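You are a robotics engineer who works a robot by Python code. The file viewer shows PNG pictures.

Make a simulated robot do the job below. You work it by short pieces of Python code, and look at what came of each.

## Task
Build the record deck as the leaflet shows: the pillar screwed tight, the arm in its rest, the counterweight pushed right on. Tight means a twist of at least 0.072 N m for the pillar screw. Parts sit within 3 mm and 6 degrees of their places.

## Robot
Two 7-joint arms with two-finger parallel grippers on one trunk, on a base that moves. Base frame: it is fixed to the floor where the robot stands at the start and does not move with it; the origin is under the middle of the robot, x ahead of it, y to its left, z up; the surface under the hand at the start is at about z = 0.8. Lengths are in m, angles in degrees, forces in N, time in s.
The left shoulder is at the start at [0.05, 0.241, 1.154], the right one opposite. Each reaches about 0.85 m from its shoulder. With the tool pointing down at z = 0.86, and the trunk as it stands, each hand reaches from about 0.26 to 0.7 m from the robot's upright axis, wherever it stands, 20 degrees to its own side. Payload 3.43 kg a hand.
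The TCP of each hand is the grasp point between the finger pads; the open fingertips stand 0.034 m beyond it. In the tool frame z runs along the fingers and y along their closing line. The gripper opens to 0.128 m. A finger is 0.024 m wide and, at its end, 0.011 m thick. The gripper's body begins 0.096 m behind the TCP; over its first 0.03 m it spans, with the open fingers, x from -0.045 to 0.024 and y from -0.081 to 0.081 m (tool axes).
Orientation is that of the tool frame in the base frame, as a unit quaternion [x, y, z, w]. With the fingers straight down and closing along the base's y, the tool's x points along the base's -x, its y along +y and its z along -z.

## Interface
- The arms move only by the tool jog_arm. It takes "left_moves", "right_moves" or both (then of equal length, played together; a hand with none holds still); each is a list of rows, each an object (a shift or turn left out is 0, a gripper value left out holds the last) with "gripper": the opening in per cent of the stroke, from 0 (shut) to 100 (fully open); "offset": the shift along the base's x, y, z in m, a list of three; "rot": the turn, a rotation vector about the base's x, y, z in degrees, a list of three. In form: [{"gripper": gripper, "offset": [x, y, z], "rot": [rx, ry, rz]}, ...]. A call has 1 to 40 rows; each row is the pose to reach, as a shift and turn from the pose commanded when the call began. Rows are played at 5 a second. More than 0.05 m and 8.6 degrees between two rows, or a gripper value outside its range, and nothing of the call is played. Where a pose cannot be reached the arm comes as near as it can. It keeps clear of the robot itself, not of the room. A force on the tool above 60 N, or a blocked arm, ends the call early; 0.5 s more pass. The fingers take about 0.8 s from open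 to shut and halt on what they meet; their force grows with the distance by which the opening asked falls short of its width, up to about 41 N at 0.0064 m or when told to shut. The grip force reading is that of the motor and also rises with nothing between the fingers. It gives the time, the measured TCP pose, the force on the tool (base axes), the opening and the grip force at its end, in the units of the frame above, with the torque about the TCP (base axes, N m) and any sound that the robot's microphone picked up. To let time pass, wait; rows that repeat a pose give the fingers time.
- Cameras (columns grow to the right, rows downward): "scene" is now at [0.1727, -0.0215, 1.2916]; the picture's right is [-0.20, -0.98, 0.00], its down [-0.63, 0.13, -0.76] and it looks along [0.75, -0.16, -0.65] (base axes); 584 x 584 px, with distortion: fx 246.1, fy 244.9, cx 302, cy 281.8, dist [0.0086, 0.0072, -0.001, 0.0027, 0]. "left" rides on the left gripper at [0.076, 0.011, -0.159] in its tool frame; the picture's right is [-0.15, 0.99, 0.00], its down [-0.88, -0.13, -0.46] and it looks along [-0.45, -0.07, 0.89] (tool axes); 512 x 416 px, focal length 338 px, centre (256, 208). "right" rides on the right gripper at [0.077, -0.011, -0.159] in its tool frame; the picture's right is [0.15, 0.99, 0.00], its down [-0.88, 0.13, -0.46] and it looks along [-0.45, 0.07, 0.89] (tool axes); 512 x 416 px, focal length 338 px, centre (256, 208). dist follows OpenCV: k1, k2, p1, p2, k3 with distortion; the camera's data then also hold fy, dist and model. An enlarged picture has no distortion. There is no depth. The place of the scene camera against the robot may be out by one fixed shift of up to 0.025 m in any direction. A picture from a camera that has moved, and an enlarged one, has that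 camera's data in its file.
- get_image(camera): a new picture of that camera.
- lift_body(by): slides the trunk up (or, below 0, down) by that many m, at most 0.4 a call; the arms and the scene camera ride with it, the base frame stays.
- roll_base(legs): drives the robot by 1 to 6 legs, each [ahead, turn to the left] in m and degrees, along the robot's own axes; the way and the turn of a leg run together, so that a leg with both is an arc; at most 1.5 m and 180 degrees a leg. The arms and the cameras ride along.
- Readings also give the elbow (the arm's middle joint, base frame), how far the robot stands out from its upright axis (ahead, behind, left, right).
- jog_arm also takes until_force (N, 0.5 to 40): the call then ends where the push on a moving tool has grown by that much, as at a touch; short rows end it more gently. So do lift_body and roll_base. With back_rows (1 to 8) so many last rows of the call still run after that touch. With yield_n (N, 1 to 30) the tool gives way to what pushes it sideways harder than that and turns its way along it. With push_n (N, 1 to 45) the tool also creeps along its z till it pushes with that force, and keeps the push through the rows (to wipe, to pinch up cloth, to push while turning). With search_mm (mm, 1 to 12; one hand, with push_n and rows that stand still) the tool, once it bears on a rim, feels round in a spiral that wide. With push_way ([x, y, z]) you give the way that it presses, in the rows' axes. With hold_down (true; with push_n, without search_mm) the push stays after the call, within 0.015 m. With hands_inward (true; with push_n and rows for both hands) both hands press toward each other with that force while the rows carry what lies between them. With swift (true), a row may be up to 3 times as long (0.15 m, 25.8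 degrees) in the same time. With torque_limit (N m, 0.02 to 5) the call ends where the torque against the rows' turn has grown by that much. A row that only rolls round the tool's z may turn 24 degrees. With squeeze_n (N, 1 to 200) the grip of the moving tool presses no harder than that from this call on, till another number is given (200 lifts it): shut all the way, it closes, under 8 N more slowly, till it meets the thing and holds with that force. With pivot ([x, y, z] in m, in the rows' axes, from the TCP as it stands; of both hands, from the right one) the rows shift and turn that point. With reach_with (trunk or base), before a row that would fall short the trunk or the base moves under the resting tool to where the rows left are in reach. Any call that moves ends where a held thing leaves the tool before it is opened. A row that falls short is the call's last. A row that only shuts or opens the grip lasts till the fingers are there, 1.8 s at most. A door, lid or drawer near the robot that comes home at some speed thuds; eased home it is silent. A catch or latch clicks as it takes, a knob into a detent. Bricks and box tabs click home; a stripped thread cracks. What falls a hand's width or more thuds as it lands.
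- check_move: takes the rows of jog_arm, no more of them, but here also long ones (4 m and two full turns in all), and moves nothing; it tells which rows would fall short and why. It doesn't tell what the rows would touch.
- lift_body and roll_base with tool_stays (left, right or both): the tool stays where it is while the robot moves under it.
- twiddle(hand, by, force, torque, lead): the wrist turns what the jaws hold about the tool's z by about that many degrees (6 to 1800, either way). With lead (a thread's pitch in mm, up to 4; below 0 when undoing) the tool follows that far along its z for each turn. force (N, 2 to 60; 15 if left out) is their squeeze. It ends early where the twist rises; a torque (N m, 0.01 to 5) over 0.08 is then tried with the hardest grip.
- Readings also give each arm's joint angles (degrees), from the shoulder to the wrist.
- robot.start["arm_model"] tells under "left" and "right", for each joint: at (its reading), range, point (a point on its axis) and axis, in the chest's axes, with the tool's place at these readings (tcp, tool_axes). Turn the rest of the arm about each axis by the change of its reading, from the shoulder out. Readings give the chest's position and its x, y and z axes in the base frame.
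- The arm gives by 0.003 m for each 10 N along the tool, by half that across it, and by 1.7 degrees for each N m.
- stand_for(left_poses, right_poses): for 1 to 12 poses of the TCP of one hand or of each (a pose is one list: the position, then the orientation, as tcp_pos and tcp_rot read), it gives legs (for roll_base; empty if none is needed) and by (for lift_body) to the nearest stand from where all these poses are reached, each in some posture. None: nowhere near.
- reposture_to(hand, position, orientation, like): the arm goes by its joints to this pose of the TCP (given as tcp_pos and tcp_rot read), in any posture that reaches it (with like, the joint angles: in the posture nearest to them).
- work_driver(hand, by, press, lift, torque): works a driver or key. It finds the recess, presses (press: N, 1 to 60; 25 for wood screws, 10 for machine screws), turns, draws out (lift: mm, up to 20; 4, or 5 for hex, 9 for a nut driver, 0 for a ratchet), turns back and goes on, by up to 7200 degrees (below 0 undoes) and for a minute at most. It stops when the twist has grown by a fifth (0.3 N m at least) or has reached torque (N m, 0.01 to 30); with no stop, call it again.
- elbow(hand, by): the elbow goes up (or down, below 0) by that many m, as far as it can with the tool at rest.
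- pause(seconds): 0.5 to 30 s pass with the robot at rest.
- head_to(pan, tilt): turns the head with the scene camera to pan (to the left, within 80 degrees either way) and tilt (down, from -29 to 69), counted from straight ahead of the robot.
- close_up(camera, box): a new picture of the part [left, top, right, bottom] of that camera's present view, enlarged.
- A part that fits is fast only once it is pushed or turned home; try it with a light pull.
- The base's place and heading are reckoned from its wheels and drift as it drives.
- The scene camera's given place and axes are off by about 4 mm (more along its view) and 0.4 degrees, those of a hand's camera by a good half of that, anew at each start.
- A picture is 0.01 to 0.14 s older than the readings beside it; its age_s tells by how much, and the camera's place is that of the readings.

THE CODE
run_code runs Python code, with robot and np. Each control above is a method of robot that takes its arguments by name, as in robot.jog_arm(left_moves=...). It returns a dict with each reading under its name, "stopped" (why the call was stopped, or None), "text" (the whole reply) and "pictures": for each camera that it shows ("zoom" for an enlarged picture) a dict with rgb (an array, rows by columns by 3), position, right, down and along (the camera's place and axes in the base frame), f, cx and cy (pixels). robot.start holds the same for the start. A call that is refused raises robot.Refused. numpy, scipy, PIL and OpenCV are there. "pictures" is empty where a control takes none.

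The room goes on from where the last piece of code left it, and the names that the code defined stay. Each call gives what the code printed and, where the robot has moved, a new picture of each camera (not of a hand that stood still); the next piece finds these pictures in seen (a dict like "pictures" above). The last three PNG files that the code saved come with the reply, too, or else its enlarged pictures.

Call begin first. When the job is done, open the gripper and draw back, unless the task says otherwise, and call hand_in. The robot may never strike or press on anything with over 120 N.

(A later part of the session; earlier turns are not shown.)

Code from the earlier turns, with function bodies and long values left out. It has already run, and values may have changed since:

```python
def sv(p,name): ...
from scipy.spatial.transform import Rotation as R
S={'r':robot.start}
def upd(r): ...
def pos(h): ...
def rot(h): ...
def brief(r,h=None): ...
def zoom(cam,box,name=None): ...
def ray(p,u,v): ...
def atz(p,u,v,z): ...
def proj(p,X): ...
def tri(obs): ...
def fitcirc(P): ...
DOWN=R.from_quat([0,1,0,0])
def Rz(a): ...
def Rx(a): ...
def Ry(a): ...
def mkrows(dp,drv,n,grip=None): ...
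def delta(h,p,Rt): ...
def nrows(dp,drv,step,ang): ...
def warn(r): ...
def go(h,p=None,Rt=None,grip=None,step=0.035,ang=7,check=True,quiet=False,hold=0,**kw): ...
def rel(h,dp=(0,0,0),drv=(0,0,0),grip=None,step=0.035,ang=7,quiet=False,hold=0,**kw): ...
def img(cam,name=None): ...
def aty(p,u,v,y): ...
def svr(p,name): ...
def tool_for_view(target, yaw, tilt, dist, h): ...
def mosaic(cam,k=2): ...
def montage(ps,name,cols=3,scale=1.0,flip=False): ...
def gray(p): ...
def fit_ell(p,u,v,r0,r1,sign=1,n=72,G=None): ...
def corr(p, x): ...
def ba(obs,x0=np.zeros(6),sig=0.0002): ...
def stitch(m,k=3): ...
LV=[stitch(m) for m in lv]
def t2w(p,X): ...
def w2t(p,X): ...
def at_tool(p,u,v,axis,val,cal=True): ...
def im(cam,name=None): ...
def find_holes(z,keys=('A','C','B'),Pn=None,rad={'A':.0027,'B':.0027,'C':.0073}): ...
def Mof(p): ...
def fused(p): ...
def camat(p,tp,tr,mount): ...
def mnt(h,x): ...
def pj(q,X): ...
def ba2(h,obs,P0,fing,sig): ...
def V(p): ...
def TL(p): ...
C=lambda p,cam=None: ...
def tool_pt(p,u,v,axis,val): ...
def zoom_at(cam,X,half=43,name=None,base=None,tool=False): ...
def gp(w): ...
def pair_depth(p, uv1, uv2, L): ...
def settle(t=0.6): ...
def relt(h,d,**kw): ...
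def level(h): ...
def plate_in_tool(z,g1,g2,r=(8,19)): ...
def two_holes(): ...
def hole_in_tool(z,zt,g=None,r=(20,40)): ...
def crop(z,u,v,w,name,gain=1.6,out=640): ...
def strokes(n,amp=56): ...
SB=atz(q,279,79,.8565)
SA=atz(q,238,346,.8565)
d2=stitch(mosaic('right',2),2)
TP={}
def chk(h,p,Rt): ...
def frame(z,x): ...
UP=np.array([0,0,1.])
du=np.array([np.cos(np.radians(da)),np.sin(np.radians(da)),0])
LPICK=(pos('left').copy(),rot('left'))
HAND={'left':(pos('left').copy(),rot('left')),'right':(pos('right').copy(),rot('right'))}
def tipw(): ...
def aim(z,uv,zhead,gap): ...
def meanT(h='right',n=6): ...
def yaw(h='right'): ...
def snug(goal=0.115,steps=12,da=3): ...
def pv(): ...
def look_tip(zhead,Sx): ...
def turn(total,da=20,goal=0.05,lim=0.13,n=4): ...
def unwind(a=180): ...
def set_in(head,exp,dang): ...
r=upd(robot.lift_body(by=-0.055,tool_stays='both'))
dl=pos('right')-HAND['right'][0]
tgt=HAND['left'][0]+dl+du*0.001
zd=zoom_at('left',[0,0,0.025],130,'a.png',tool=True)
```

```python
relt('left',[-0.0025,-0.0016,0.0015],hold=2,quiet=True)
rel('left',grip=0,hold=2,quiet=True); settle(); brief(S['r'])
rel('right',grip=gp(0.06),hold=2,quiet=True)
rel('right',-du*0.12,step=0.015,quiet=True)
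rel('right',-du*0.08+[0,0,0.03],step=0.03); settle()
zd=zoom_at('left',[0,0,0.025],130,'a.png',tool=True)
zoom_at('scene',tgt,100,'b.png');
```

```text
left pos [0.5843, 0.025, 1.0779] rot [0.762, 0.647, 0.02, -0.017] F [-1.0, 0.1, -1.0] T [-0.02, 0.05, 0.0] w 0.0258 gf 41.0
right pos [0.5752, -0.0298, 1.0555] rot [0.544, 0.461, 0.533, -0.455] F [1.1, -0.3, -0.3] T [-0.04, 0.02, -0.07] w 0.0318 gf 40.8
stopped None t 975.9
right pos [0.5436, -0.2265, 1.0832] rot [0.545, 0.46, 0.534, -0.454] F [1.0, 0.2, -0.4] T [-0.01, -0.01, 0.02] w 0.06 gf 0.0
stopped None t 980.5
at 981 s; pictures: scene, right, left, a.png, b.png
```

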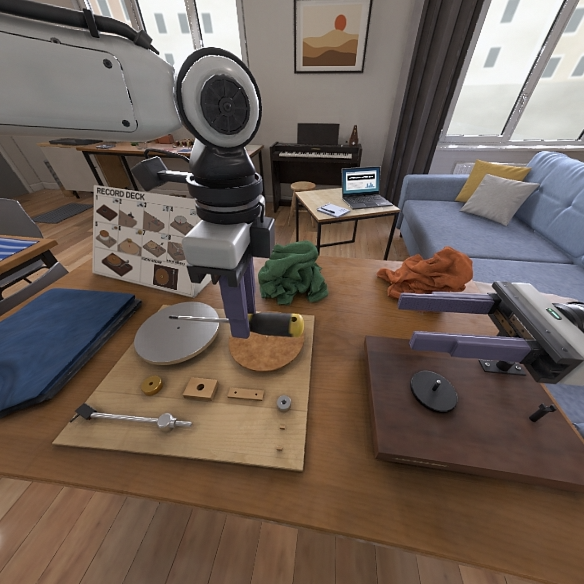

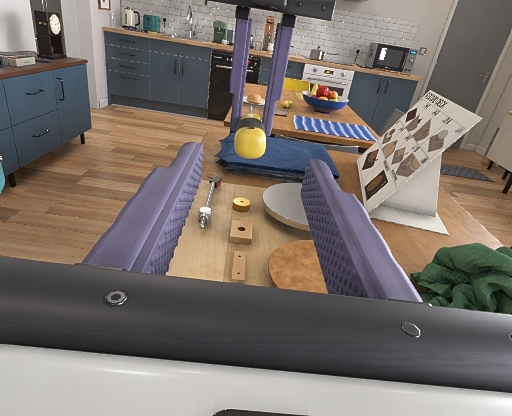

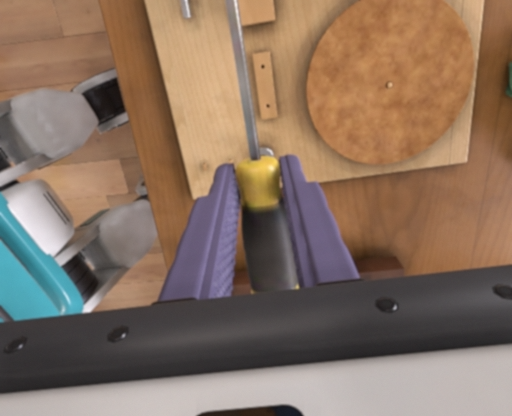

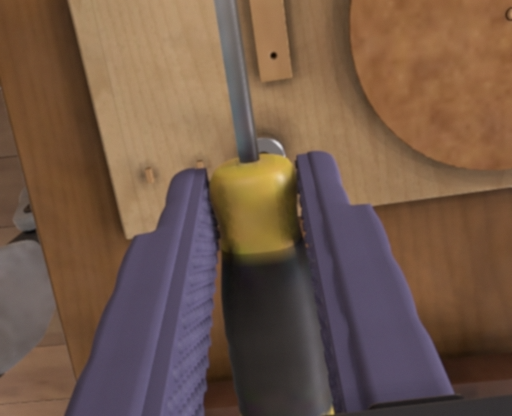

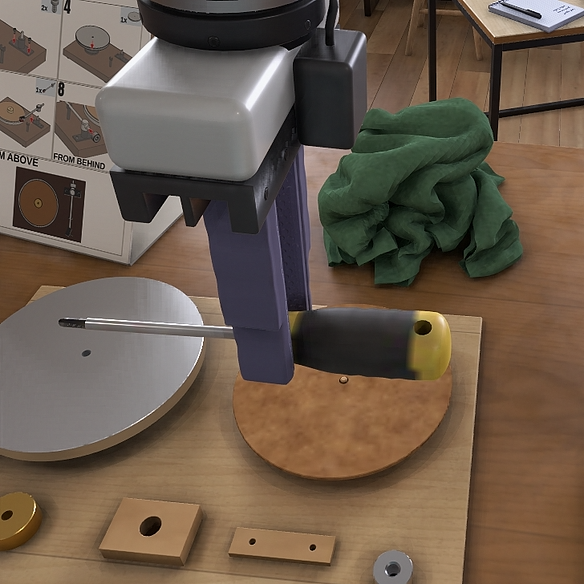

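```python
tgt=LPICK[0]-du*0.007
go('left',tgt+[0,0,0.08],LPICK[1],hold=2,step=0.025,quiet=True); settle()
go('left',tgt+[0,0,0.018],LPICK[1],hold=2,step=0.012); settle()
zd=zoom_at('left',[0,0,0.025],130,'a.png',tool=True); print(V(zd)['tp'],tgt)
zoom_at('scene',tgt+du*0.02,80,'b.png');
```

```text
left pos [0.5221, 0.0313, 0.8608] rot [0.765, 0.644, -0.001, -0.004] F [0.1, 0.2, 0.5] T [0.04, 0.03, 0.01] w 0.0258 gf 41.0
stopped None t 985.3
[0.5223 0.0318 0.8615] [0.5228 0.0322 0.844 ]
at 986 s; pictures: scene, left, a.png, b.png
```

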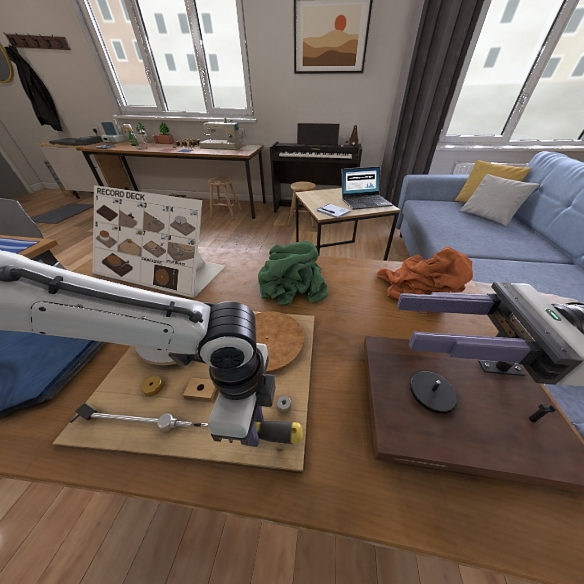

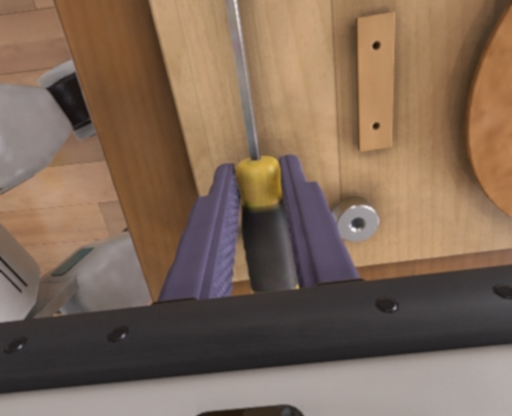

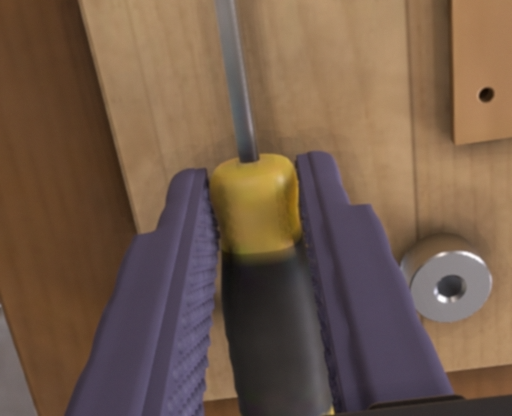

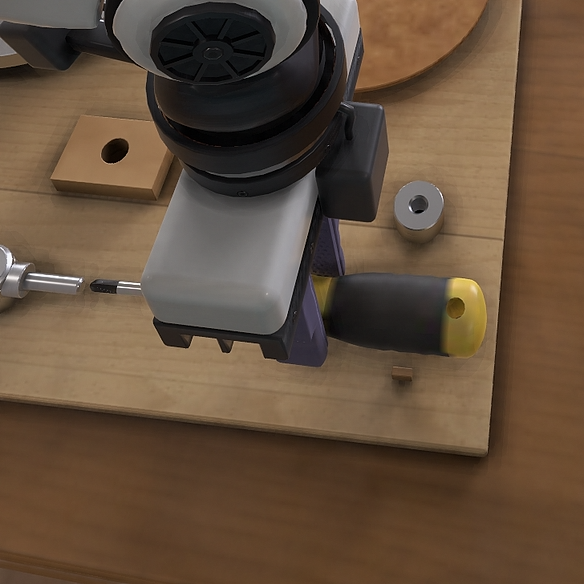

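```python
rel('left',[0.0005,0,-0.021],step=0.002,until_force=2.5); settle()
rel('left',grip=gp(0.05),hold=2,quiet=True)
rel('left',[0,0,0.06],step=0.012,quiet=True)
go('left',[0.62,0.16,1.02],Rz(-11)*DOWN,quiet=True,grip=100,hold=1); settle()
zoom_at('scene',TP['root'],90,'b.png');
```

```text
>> stopped in row 10 (left hand): the force on the tool changed by as much as was asked; the commanded pose now lies on the row's line, as far along as the tool got
left pos [0.523, 0.0327, 0.8463] rot [0.765, 0.644, -0.001, -0.003] F [-0.4, -0.3, 0.0] T [0.02, -0.02, -0.03] w 0.0258 gf 40.8
stopped stopped in row 10 (left hand): the force on the tool changed by as much as was asked; the commanded pose now lies on the row's line, as far along as the tool got t 988.5
at 995 s; pictures: scene, left, b.png
```

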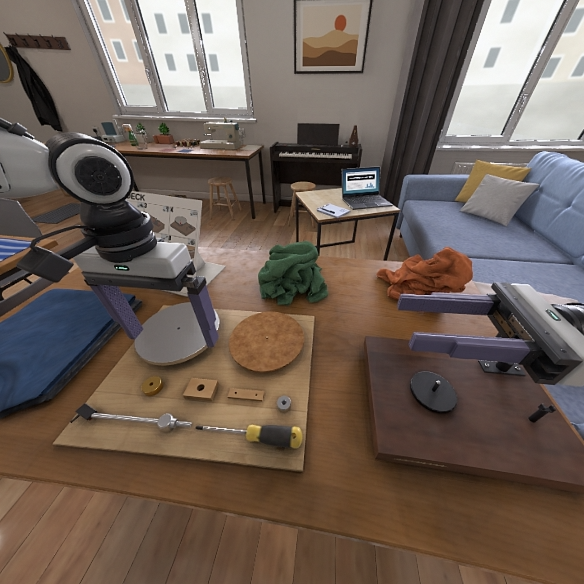

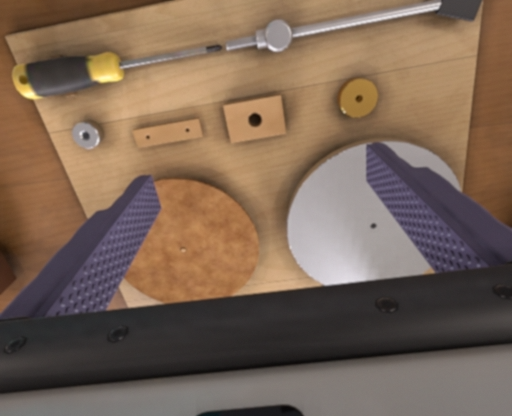

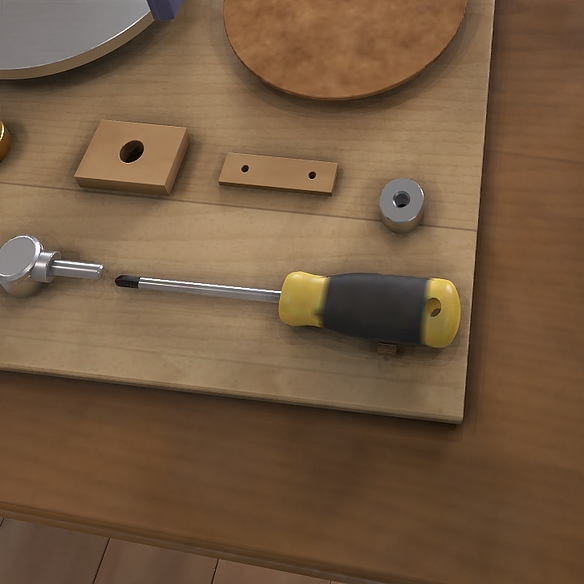

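```python
go('left',[0.56,0.36,1.06],Rz(-11)*DOWN,quiet=True)
dirv=np.array([np.cos(np.radians(62)),np.sin(np.radians(62)),0])
go('right',[0.60,-0.10,0.955],frame(dirv,UP),grip=100,hold=2,step=0.02); settle()
sv1=stitch(mosaic('right',3)); sv(sv1,'a.png')
```

```text
right pos [0.5987, -0.1004, 0.9536] rot [0.606, 0.364, 0.605, -0.366] F [0.4, -0.1, -0.2] T [0.01, 0.0, -0.01] w 0.1282 gf 0.0
stopped None t 1000.0
at 1001 s; pictures: scene, right, left, a.png
```

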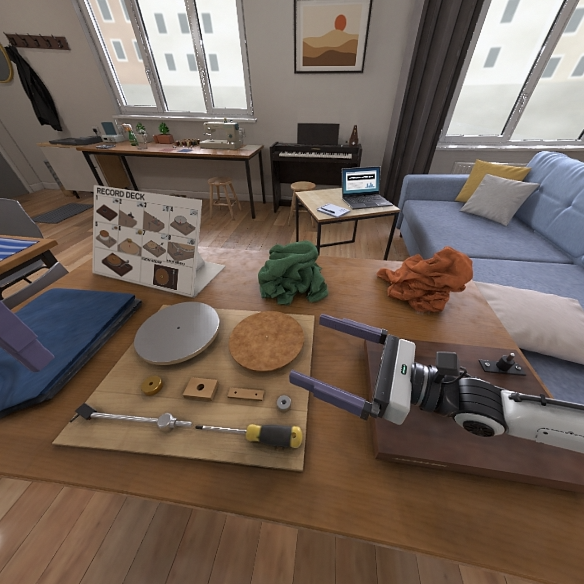

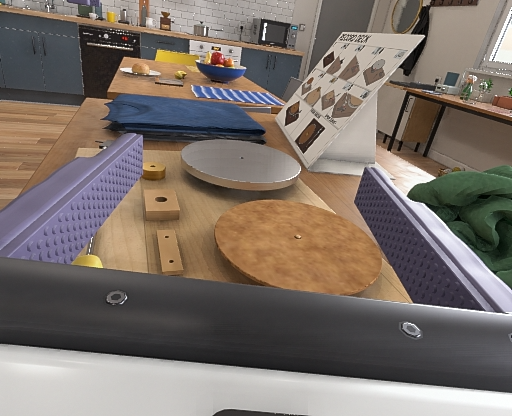

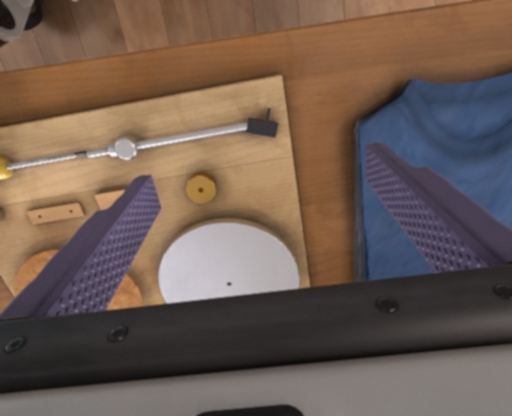

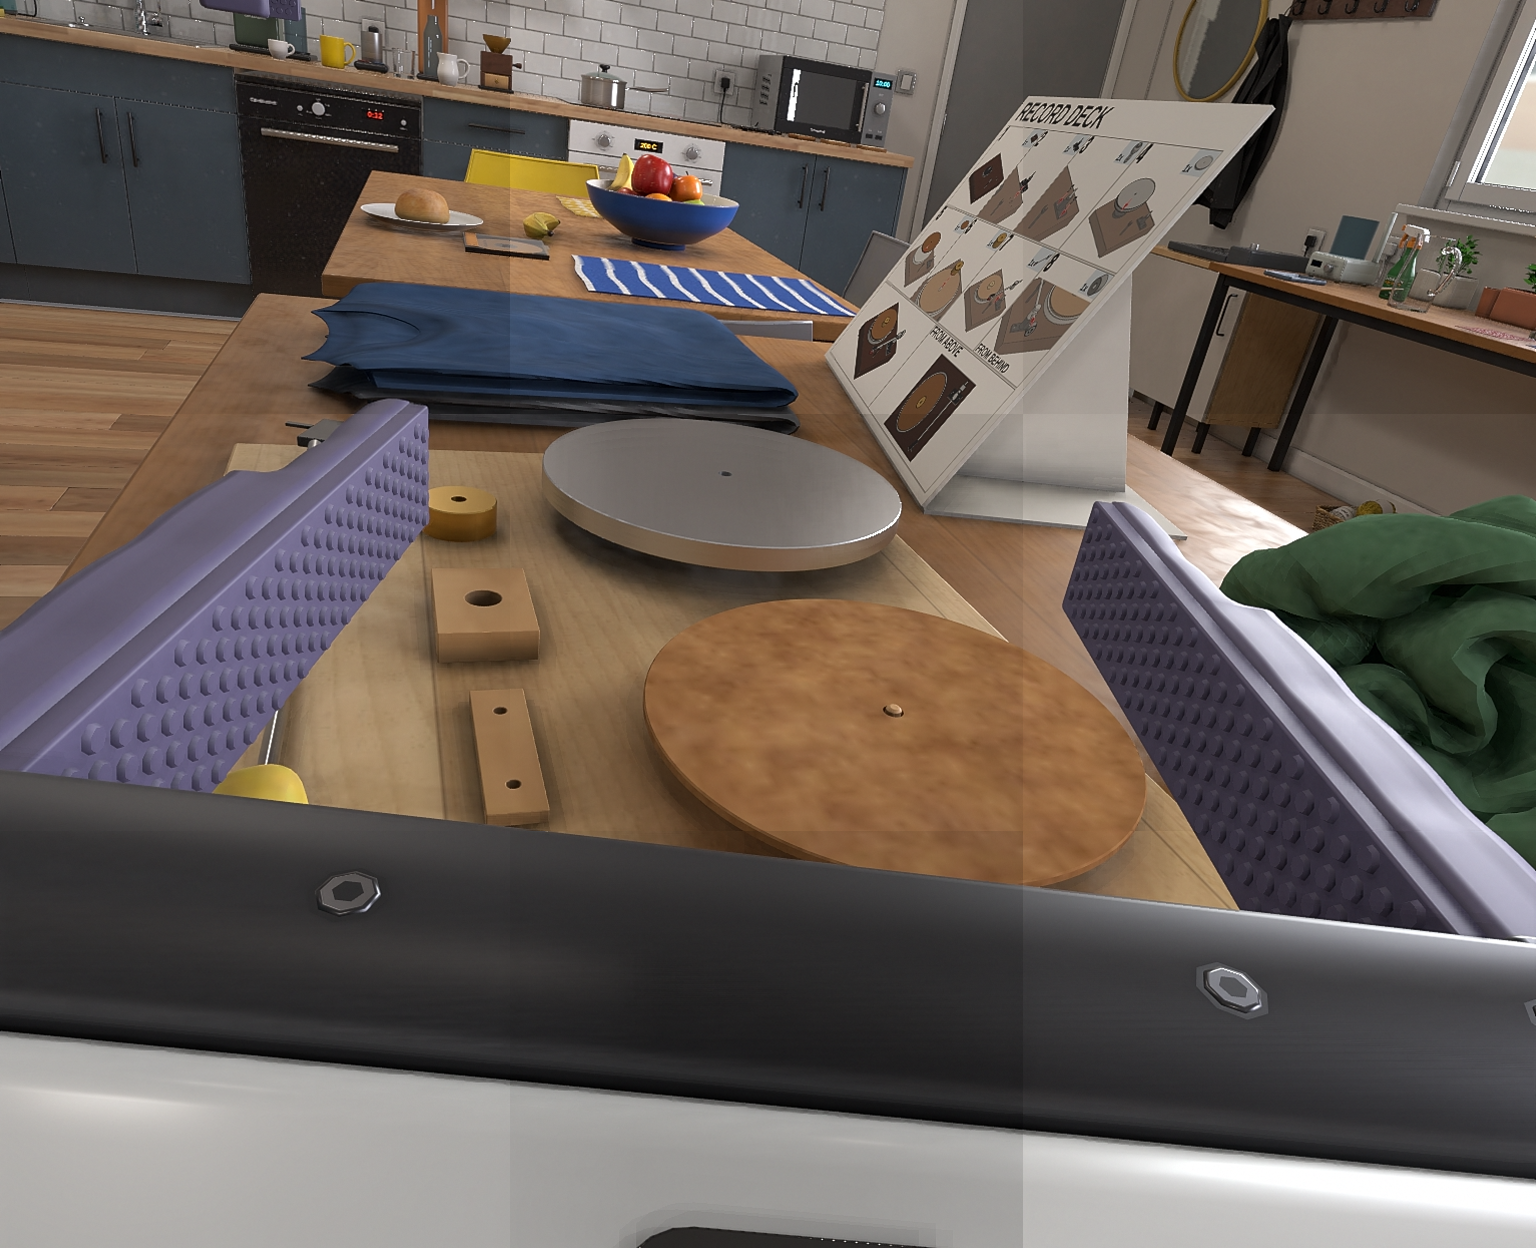

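```python
q=V(sv1)
print('platter',tri([(q,726,474),(V(LV[0]),1090,743)]),fitcirc([atz(q,u,v,.841) for u,v in[(543,462),(600,509),(760,547),(850,541),(901,505),(850,459),(680,419)]]))
print('mat',tri([(q,893,711),(V(d2),612.5,490)]),fitcirc([atz(q,u,v,.831) for u,v in[(644,700),(700,773),(820,855),(1100,855),(1145,780),(1010,641),(810,599),(700,622)]]))
print([ (z,np.linalg.norm(atz(q,770,571,z)[:2]-[.775,.2445])) for z in(.827,.829,.831)])
rel('right',[0,0,0.08],step=0.02,quiet=True)
go('right',[0.60,-0.39,1.02],Rz(-11)*DOWN,quiet=True,hold=2); settle()
p1=stitch(mosaic('right',3)); sv(p1,'a.png')
go('right',[0.51,-0.38,0.99],Rz(-11)*Ry(-35)*DOWN,quiet=True,hold=2); settle()
p2=stitch(mosaic('right',3)); sv(p2,'b.png')
```

```text
platter (array([0.7757, 0.2443, 0.8395]), [0.71, 0.71]) (array([0.7719, 0.2395]), np.float64(0.09750418163499491), array([ 0.0007, -0.0019,  0.0008,  0.0003,  0.0009, -0.0018,  0.0009]))
mat (array([0.7379, 0.019 , 0.8306]), [0.69, 0.69]) (array([0.7378, 0.0179]), np.float64(0.09249512239088668), array([ 0.0019, -0.0032,  0.0016,  0.0001, -0.0005,  0.0005, -0.0004,
       -0.0001]))
[(0.827, np.float64(0.10012560783693224)), (0.829, np.float64(0.10438888063846377)), (0.831, np.float64(0.10867172217705172))]
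CHECK: right hand would fall short: row 5, 6, 7, 8 (row 5: joint 4 at its end (1 is at the shoulder); short by 0.011 m and 4.0 degrees; the last pose is in reach with the trunk moved by -0.2 m; with reach_with the robot looks for a place from which the rows are in reach)
Traceback (most recent call last):
  File "code105", line 9, in <module>
    go('right',[0.51,-0.38,0.99],Rz(-11)*Ry(-35)*DOWN,quiet=True,hold=2); settle()
    ~~^^^^^^^^^^^^^^^^^^^^^^^^^^^^^^^^^^^^^^^^^^^^^^^^^^^^^^^^^^^^^^^^^^
  File "code9", line 27, in go
    if 'fall short' in t and 'no row' not in t: print('CHECK:',t); raise RuntimeError('short')
                                                                   ^^^^^^^^^^^^^^^^^^^^^^^^^^^
RuntimeError: short
at 1007 s; pictures: scene, right, a.png
```

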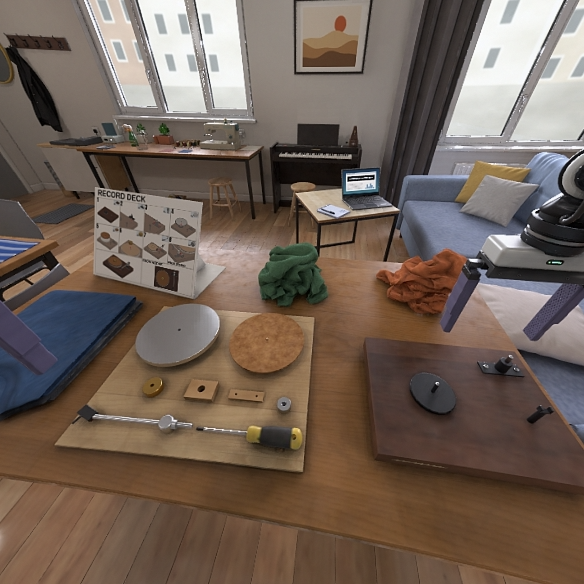

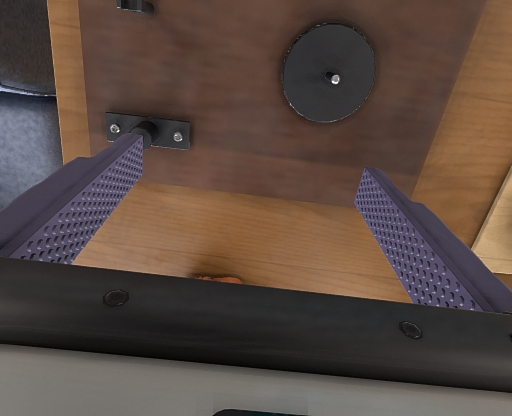

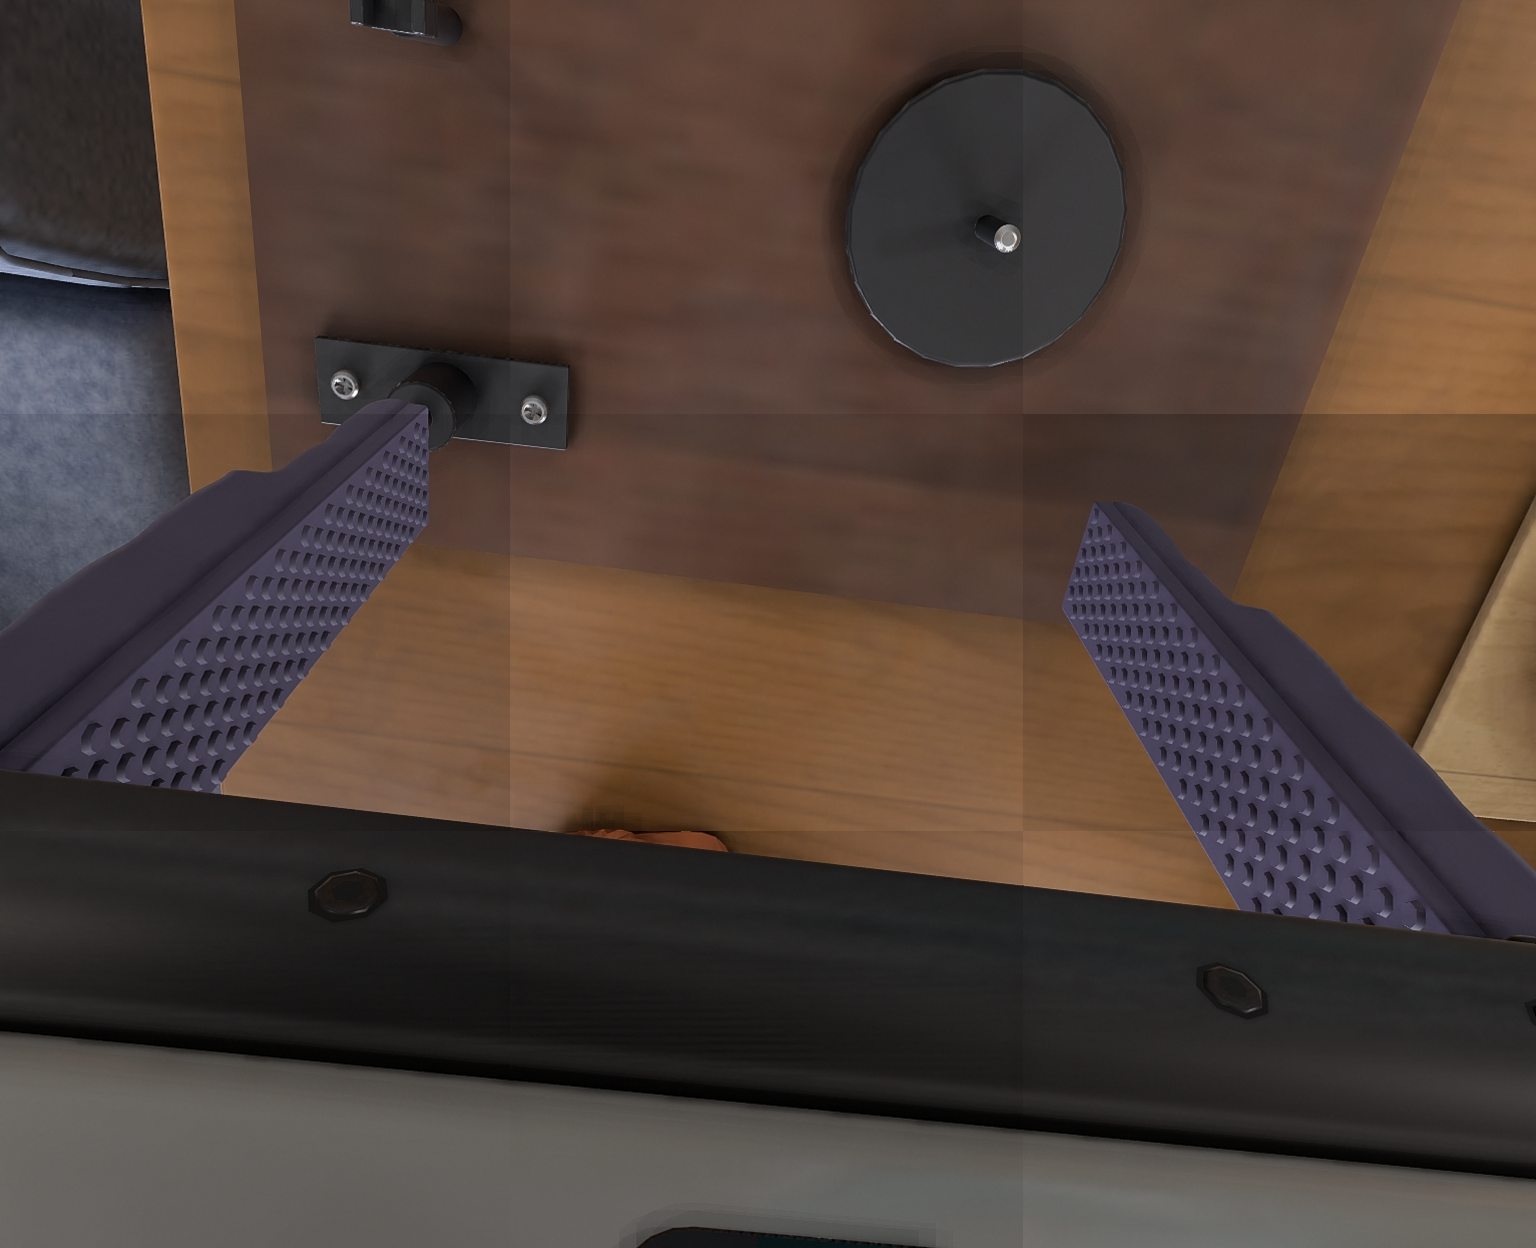

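```python
go('right',[0.57,-0.27,0.98],Rz(-85)*Ry(-32)*DOWN,quiet=True,hold=2); settle()
p2=stitch(mosaic('right',3)); sv(p2,'b.png')
```

```text
at 1011 s; pictures: scene, right, b.png
```

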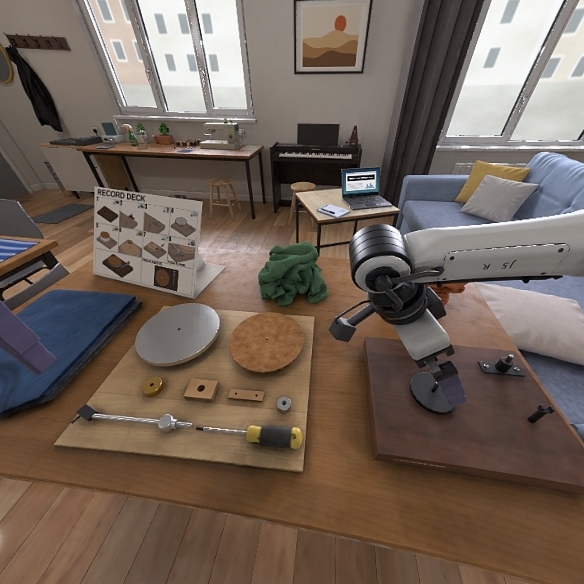

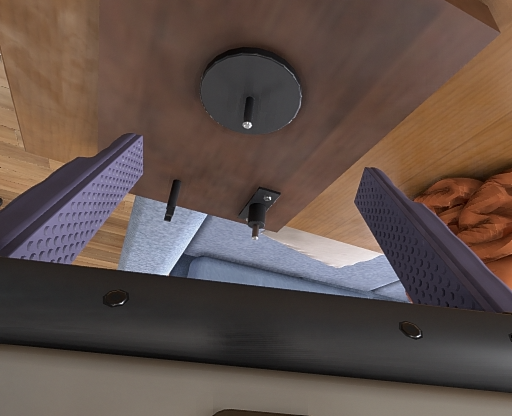

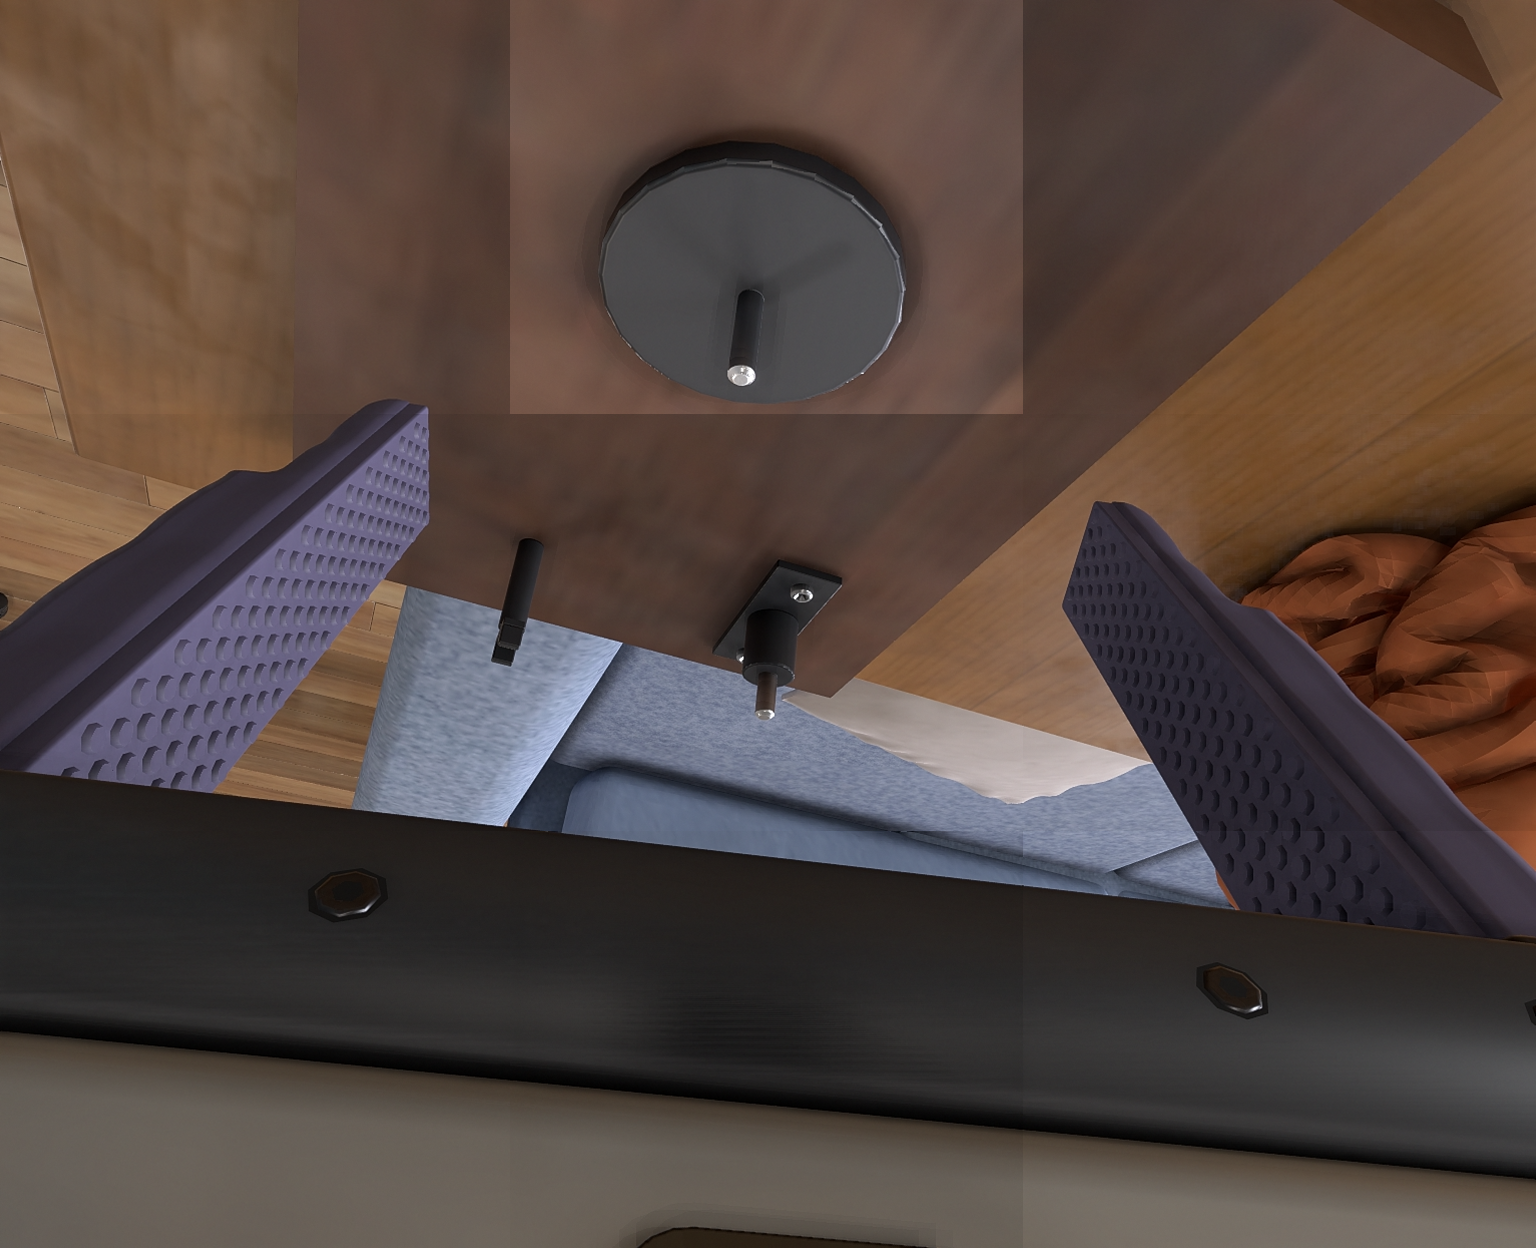

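```python
a,b=V(p1),V(p2)
PM={}
PM['spin'],e=tri([(a,1007.5,238.5),(b,740.5,379)]); print('spindle top',PM['spin'],e)
PM['sB'],e=tri([(a,534.5,411),(b,801.5,596)]); print('screw B',PM['sB'],e)
for z in(.849,.851,.853,.855):
    print(z,fitcirc([atz(a,u,v,z) for u,v in[(846,240),(890,123),(1000,69),(1100,125),(1125,215),(1080,318),(975,367),(875,318)]])[:2],fitcirc([atz(b,u,v,z) for u,v in[(600,270),(645,190),(740,160),(850,194),(905,288),(865,373),(775,402),(650,357)]])[:2])
def atxy(p,u,v,xy):
    o,d=ray(p,u,v); t=(np.array(xy[:2])-o[:2])@d[:2]/(d[:2]@d[:2]); return o+t*d
print('spindle foot',atxy(b,749.5,300,PM['spin']),'pin',atxy(b,765,715,(SA+SB)/2),'col top',atxy(b,768.5,672,(SA+SB)/2))
print('spindle d',28/1015*np.linalg.norm(PM['spin']-b['position']))
print('corner BL',atz(b,1502,98,.845),'BR',atz(b,832,697,.845),'sA',atz(a,344,386,PM['sB'][2]),'rest foot',atz(b,531,544,.845))
```

```text
spindle top [ 0.5669 -0.3195  0.8824] [0.14, 0.14]
screw B [ 0.6167 -0.4626  0.8524] [0.06, 0.06]
0.849 (array([ 0.5677, -0.3188]), np.float64(0.042030013946902506)) (array([ 0.5679, -0.3212]), np.float64(0.04193554669936272))
0.851 (array([ 0.5675, -0.3192]), np.float64(0.04177411384697746)) (array([ 0.5677, -0.3194]), np.float64(0.04155721553466492))
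0.853 (array([ 0.5673, -0.3196]), np.float64(0.0415182137470565)) (array([ 0.5675, -0.3177]), np.float64(0.04117888436996605))
0.855 (array([ 0.5671, -0.32  ]), np.float64(0.04126231364713835)) (array([ 0.5674, -0.3159]), np.float64(0.04080055320525316))
spindle foot [ 0.5666 -0.3195  0.8528] pin [ 0.6113 -0.4922  0.8929] col top [ 0.6112 -0.4922  0.8731]
spindle d 0.007488104223408866
corner BL [ 0.7165 -0.2243  0.845 ] BR [ 0.6556 -0.559   0.845 ] sA [ 0.6058 -0.5221  0.8524] rest foot [ 0.5077 -0.4723  0.845 ]
at 1011 s; pictures: none, as the robot has not moved
```

```python
PM['sA']=np.array([0.6058,-0.5221,0.8524]); PM['pin']=np.array([0.6113,-0.4922,0.8929]); PM['BL']=np.array([0.7165,-0.2243,0.845]); PM['BR']=np.array([0.6556,-0.559,0.845]); PM['restfoot']=np.array([0.5077,-0.4723,0.845])
def base():
    c=np.array(S['r']['chest position']); a=np.array(S['r']['chest axes'])[0]; return c[:2],np.degrees(np.arctan2(a[1],a[0]))
def rb(x,y,z):
    c,h=base(); v=Rz(h).apply([x,y,0]); return np.array([c[0]+v[0],c[1]+v[1],z])
c,h=base()
go('right',rb(0.46,-0.2,1.06),Rz(h-90)*DOWN,quiet=True)
go('left',rb(0.46,0.24,1.06),Rz(h-90)*DOWN,quiet=True)
r=upd(robot.roll_base(legs=[[0,-47.7],[-0.17,0]])); warn(r); print(r['robot x, y, heading'],base())
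c,h=base(); T=np.array([0.1951,0.1344]); d=T-c; hb=np.degrees(np.arctan2(d[1],d[0]))
r=upd(robot.roll_base(legs=[[0,float(hb-h)]])); warn(r); print(r['robot x, y, heading'],base(),hb)
upd(robot.head_to(pan=0,tilt=42));
```

```text
[0.0347, 0.0781, -41.4] (array([0.0306, 0.0768]), np.float64(-41.606893015812396))
[0.0275, 0.0758, 20.6] (array([0.0307, 0.0766]), np.float64(20.80550560463694)) 19.297803148025924
at 1023 s; pictures: scene, right, left
```

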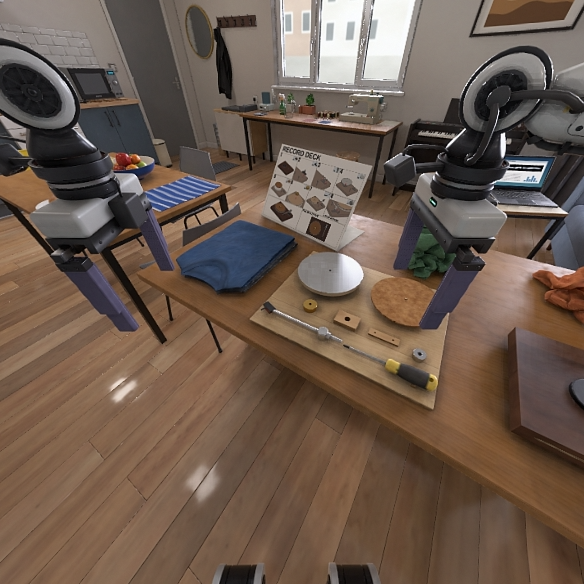

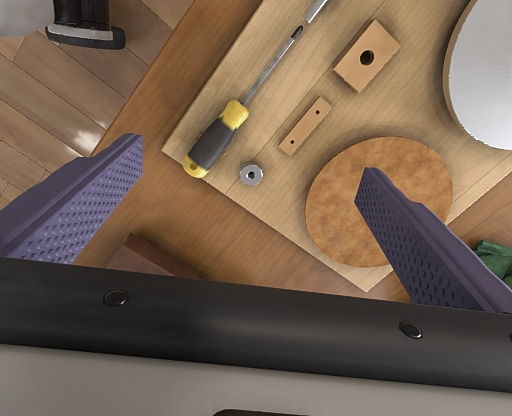

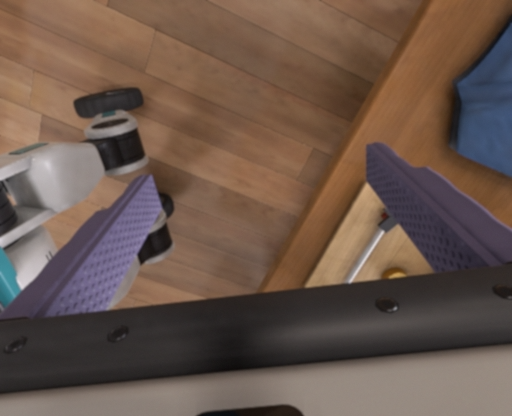

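```python
r=upd(robot.roll_base(legs=[[0.175,0]])); warn(r); c,h=base(); print(c,h)
d=np.array([0.7755,0.2437])-c; hb=np.degrees(np.arctan2(d[1],d[0]))
r=upd(robot.roll_base(legs=[[0,float(hb-h)*0.97]])); warn(r); print(base(),hb,np.linalg.norm(d)); settle()
```

```text
[0.2003 0.1433] 20.85981199901587
(array([0.2   , 0.1438]), np.float64(9.857952961260313)) 9.901114508594986 0.5838965661827443
at 1027 s; pictures: scene, right, left
```

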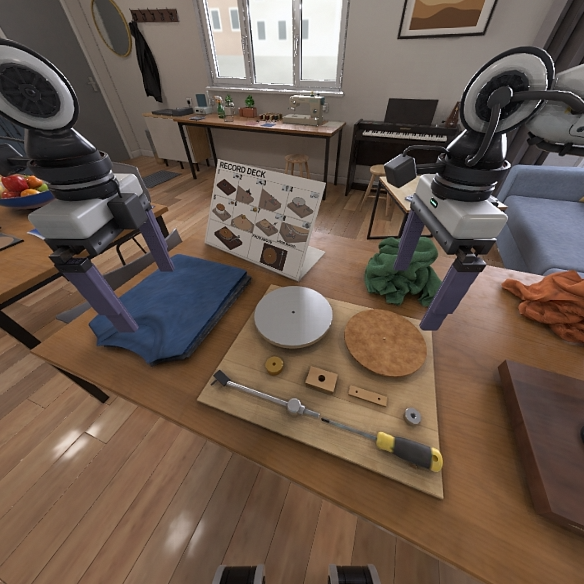

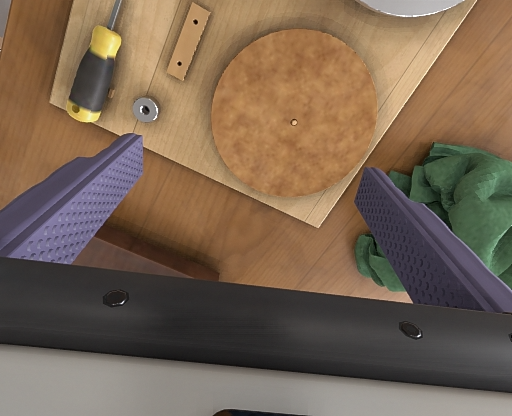

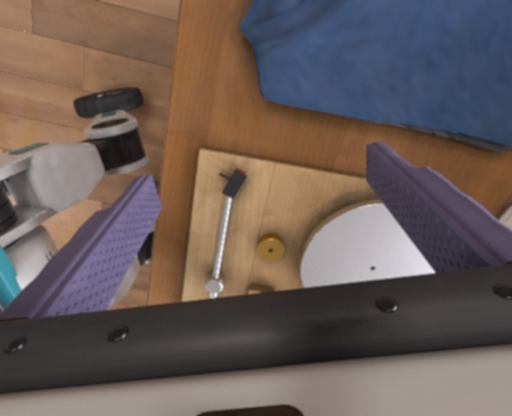

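```python
l=V(im('left')); r_=V(im('right'))
PC=atz(l,373,268.5,.840); print('platter',PC,'mat',atz(r_,294.3,122.5,.831),'cw',atz(r_,145.5,109.5,.8235),'puck',atz(l,270.5,250.5,.825))
e1,e2=atz(l,181,5,.8),atz(l,148,303,.8); c,h=base(); n=(e2-e1)[:2]/np.linalg.norm((e2-e1)[:2]); print('edge dist',np.cross(n,c-e1[:2]),np.degrees(np.arctan2(n[1],n[0])))
def grip_poses(Cn,hd,dist,z,tilt=0):
    ly=Rz(hd).apply([0,1,0]); fw=Rz(hd).apply([1,0,0]); out={}
    for hand,s in(('left',1),('right',-1)):
        Rt=R.from_rotvec(fw*np.radians(-s*tilt))*Rz(hd-90)*DOWN
        tip=np.array([Cn[0],Cn[1],z])+s*ly*dist
        out[hand]=(tip-Rt.apply([0,0,0.034]),Rt)
    return out
def rows2(G,step=0.03,ang=6,hold=1,grip=None):
    D={h:delta(h,*G[h]) for h in G}; n=max(nrows(*D[h],step,ang) for h in G); kw={}
    for h in G:
        rows=mkrows(*D[h],n,grip); kw[h+'_moves']=rows+[rows[-1]]*hold
    return kw
def go2(G,step=0.03,ang=6,hold=1,grip=None,**k):
    kw=rows2(G,step,ang,hold,grip); t=robot.check_move(**kw)['text']
    if 'fall short' in t: print('CHECK',t); raise RuntimeError('short')
    r=upd(robot.jog_arm(**kw,**k)); warn(r); brief(r); return r
for z in(0.93,0.822):
    G=grip_poses(PC,h,0.0888+0.008,z,2); print(G['left'][0],G['right'][0],G['left'][1].apply([0,0,1])); print(robot.check_move(**rows2(G))['text'])
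```

```text
platter [0.7766 0.2492 0.84  ] mat [0.7384 0.0234 0.831 ] cw [ 0.5747 -0.0166  0.8235] puck [0.6337 0.2654 0.825 ]
edge dist -0.2350543457451244 -101.62787323390174
[0.7599 0.3458 0.964 ] [0.7934 0.1527 0.964 ] [ 0.006  -0.0344 -0.9994]
every row is in reach
[0.7599 0.3458 0.856 ] [0.7934 0.1527 0.856 ] [ 0.006  -0.0344 -0.9994]
every row is in reach
at 1027 s; pictures: scene
```

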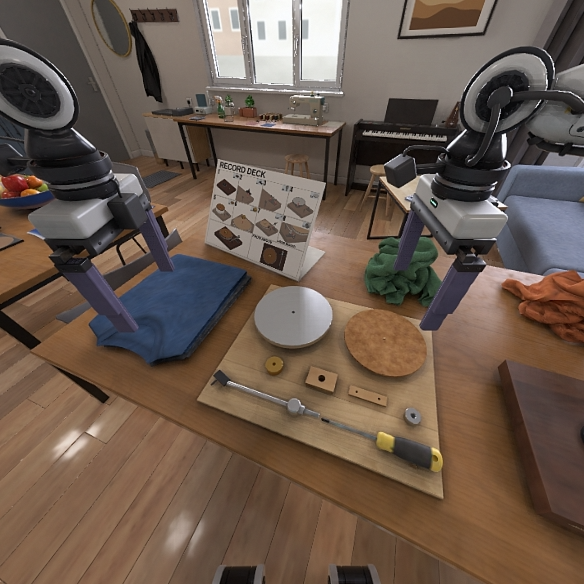

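```python
HD=h
go2(grip_poses(PC,HD,0.0888+0.012,0.95,2)); settle()
go2(grip_poses(PC,HD,0.0888+0.009,0.865,2),step=0.02,hold=2); settle()
gl_=stitch(mosaic('left',2),2); gr_=stitch(mosaic('right',2),2); sv(gl_,'a.png'); sv(gr_,'b.png'); print(S['r']['left_joint angles'],S['r']['right_joint angles'],S['r']['chest position'])
```

```text
left pos [0.7589, 0.3508, 0.9833] rot [0.644, 0.765, -0.013, 0.014] F [0.2, -0.3, 0.8] T [-0.02, -0.02, 0.0] w 0.1278 gf 0.1
right pos [0.7932, 0.1487, 0.9826] rot [0.644, 0.765, 0.01, -0.01] F [0.1, -0.3, 0.0] T [0.02, 0.01, 0.02] w 0.1282 gf 0.1
stopped None t 1028.6
left pos [0.7598, 0.3447, 0.9003] rot [0.644, 0.765, -0.013, 0.014] F [-0.5, 0.5, 0.0] T [-0.03, 0.01, -0.01] w 0.1278 gf 0.1
right pos [0.7949, 0.1516, 0.9] rot [0.644, 0.765, 0.013, -0.014] F [0.4, -0.3, 0.0] T [0.01, -0.01, 0.0] w 0.1282 gf 0.2
stopped None t 1030.7
[96.4, 12.4, -113.3, 57.1, 109.3, -74.0, -49.4] [91.0, 12.8, -101.7, 56.5, -81.2, 79.5, -47.2] [0.1997, 0.1427, 1.1792]
at 1031 s; pictures: scene, right, left, a.png, b.png
```

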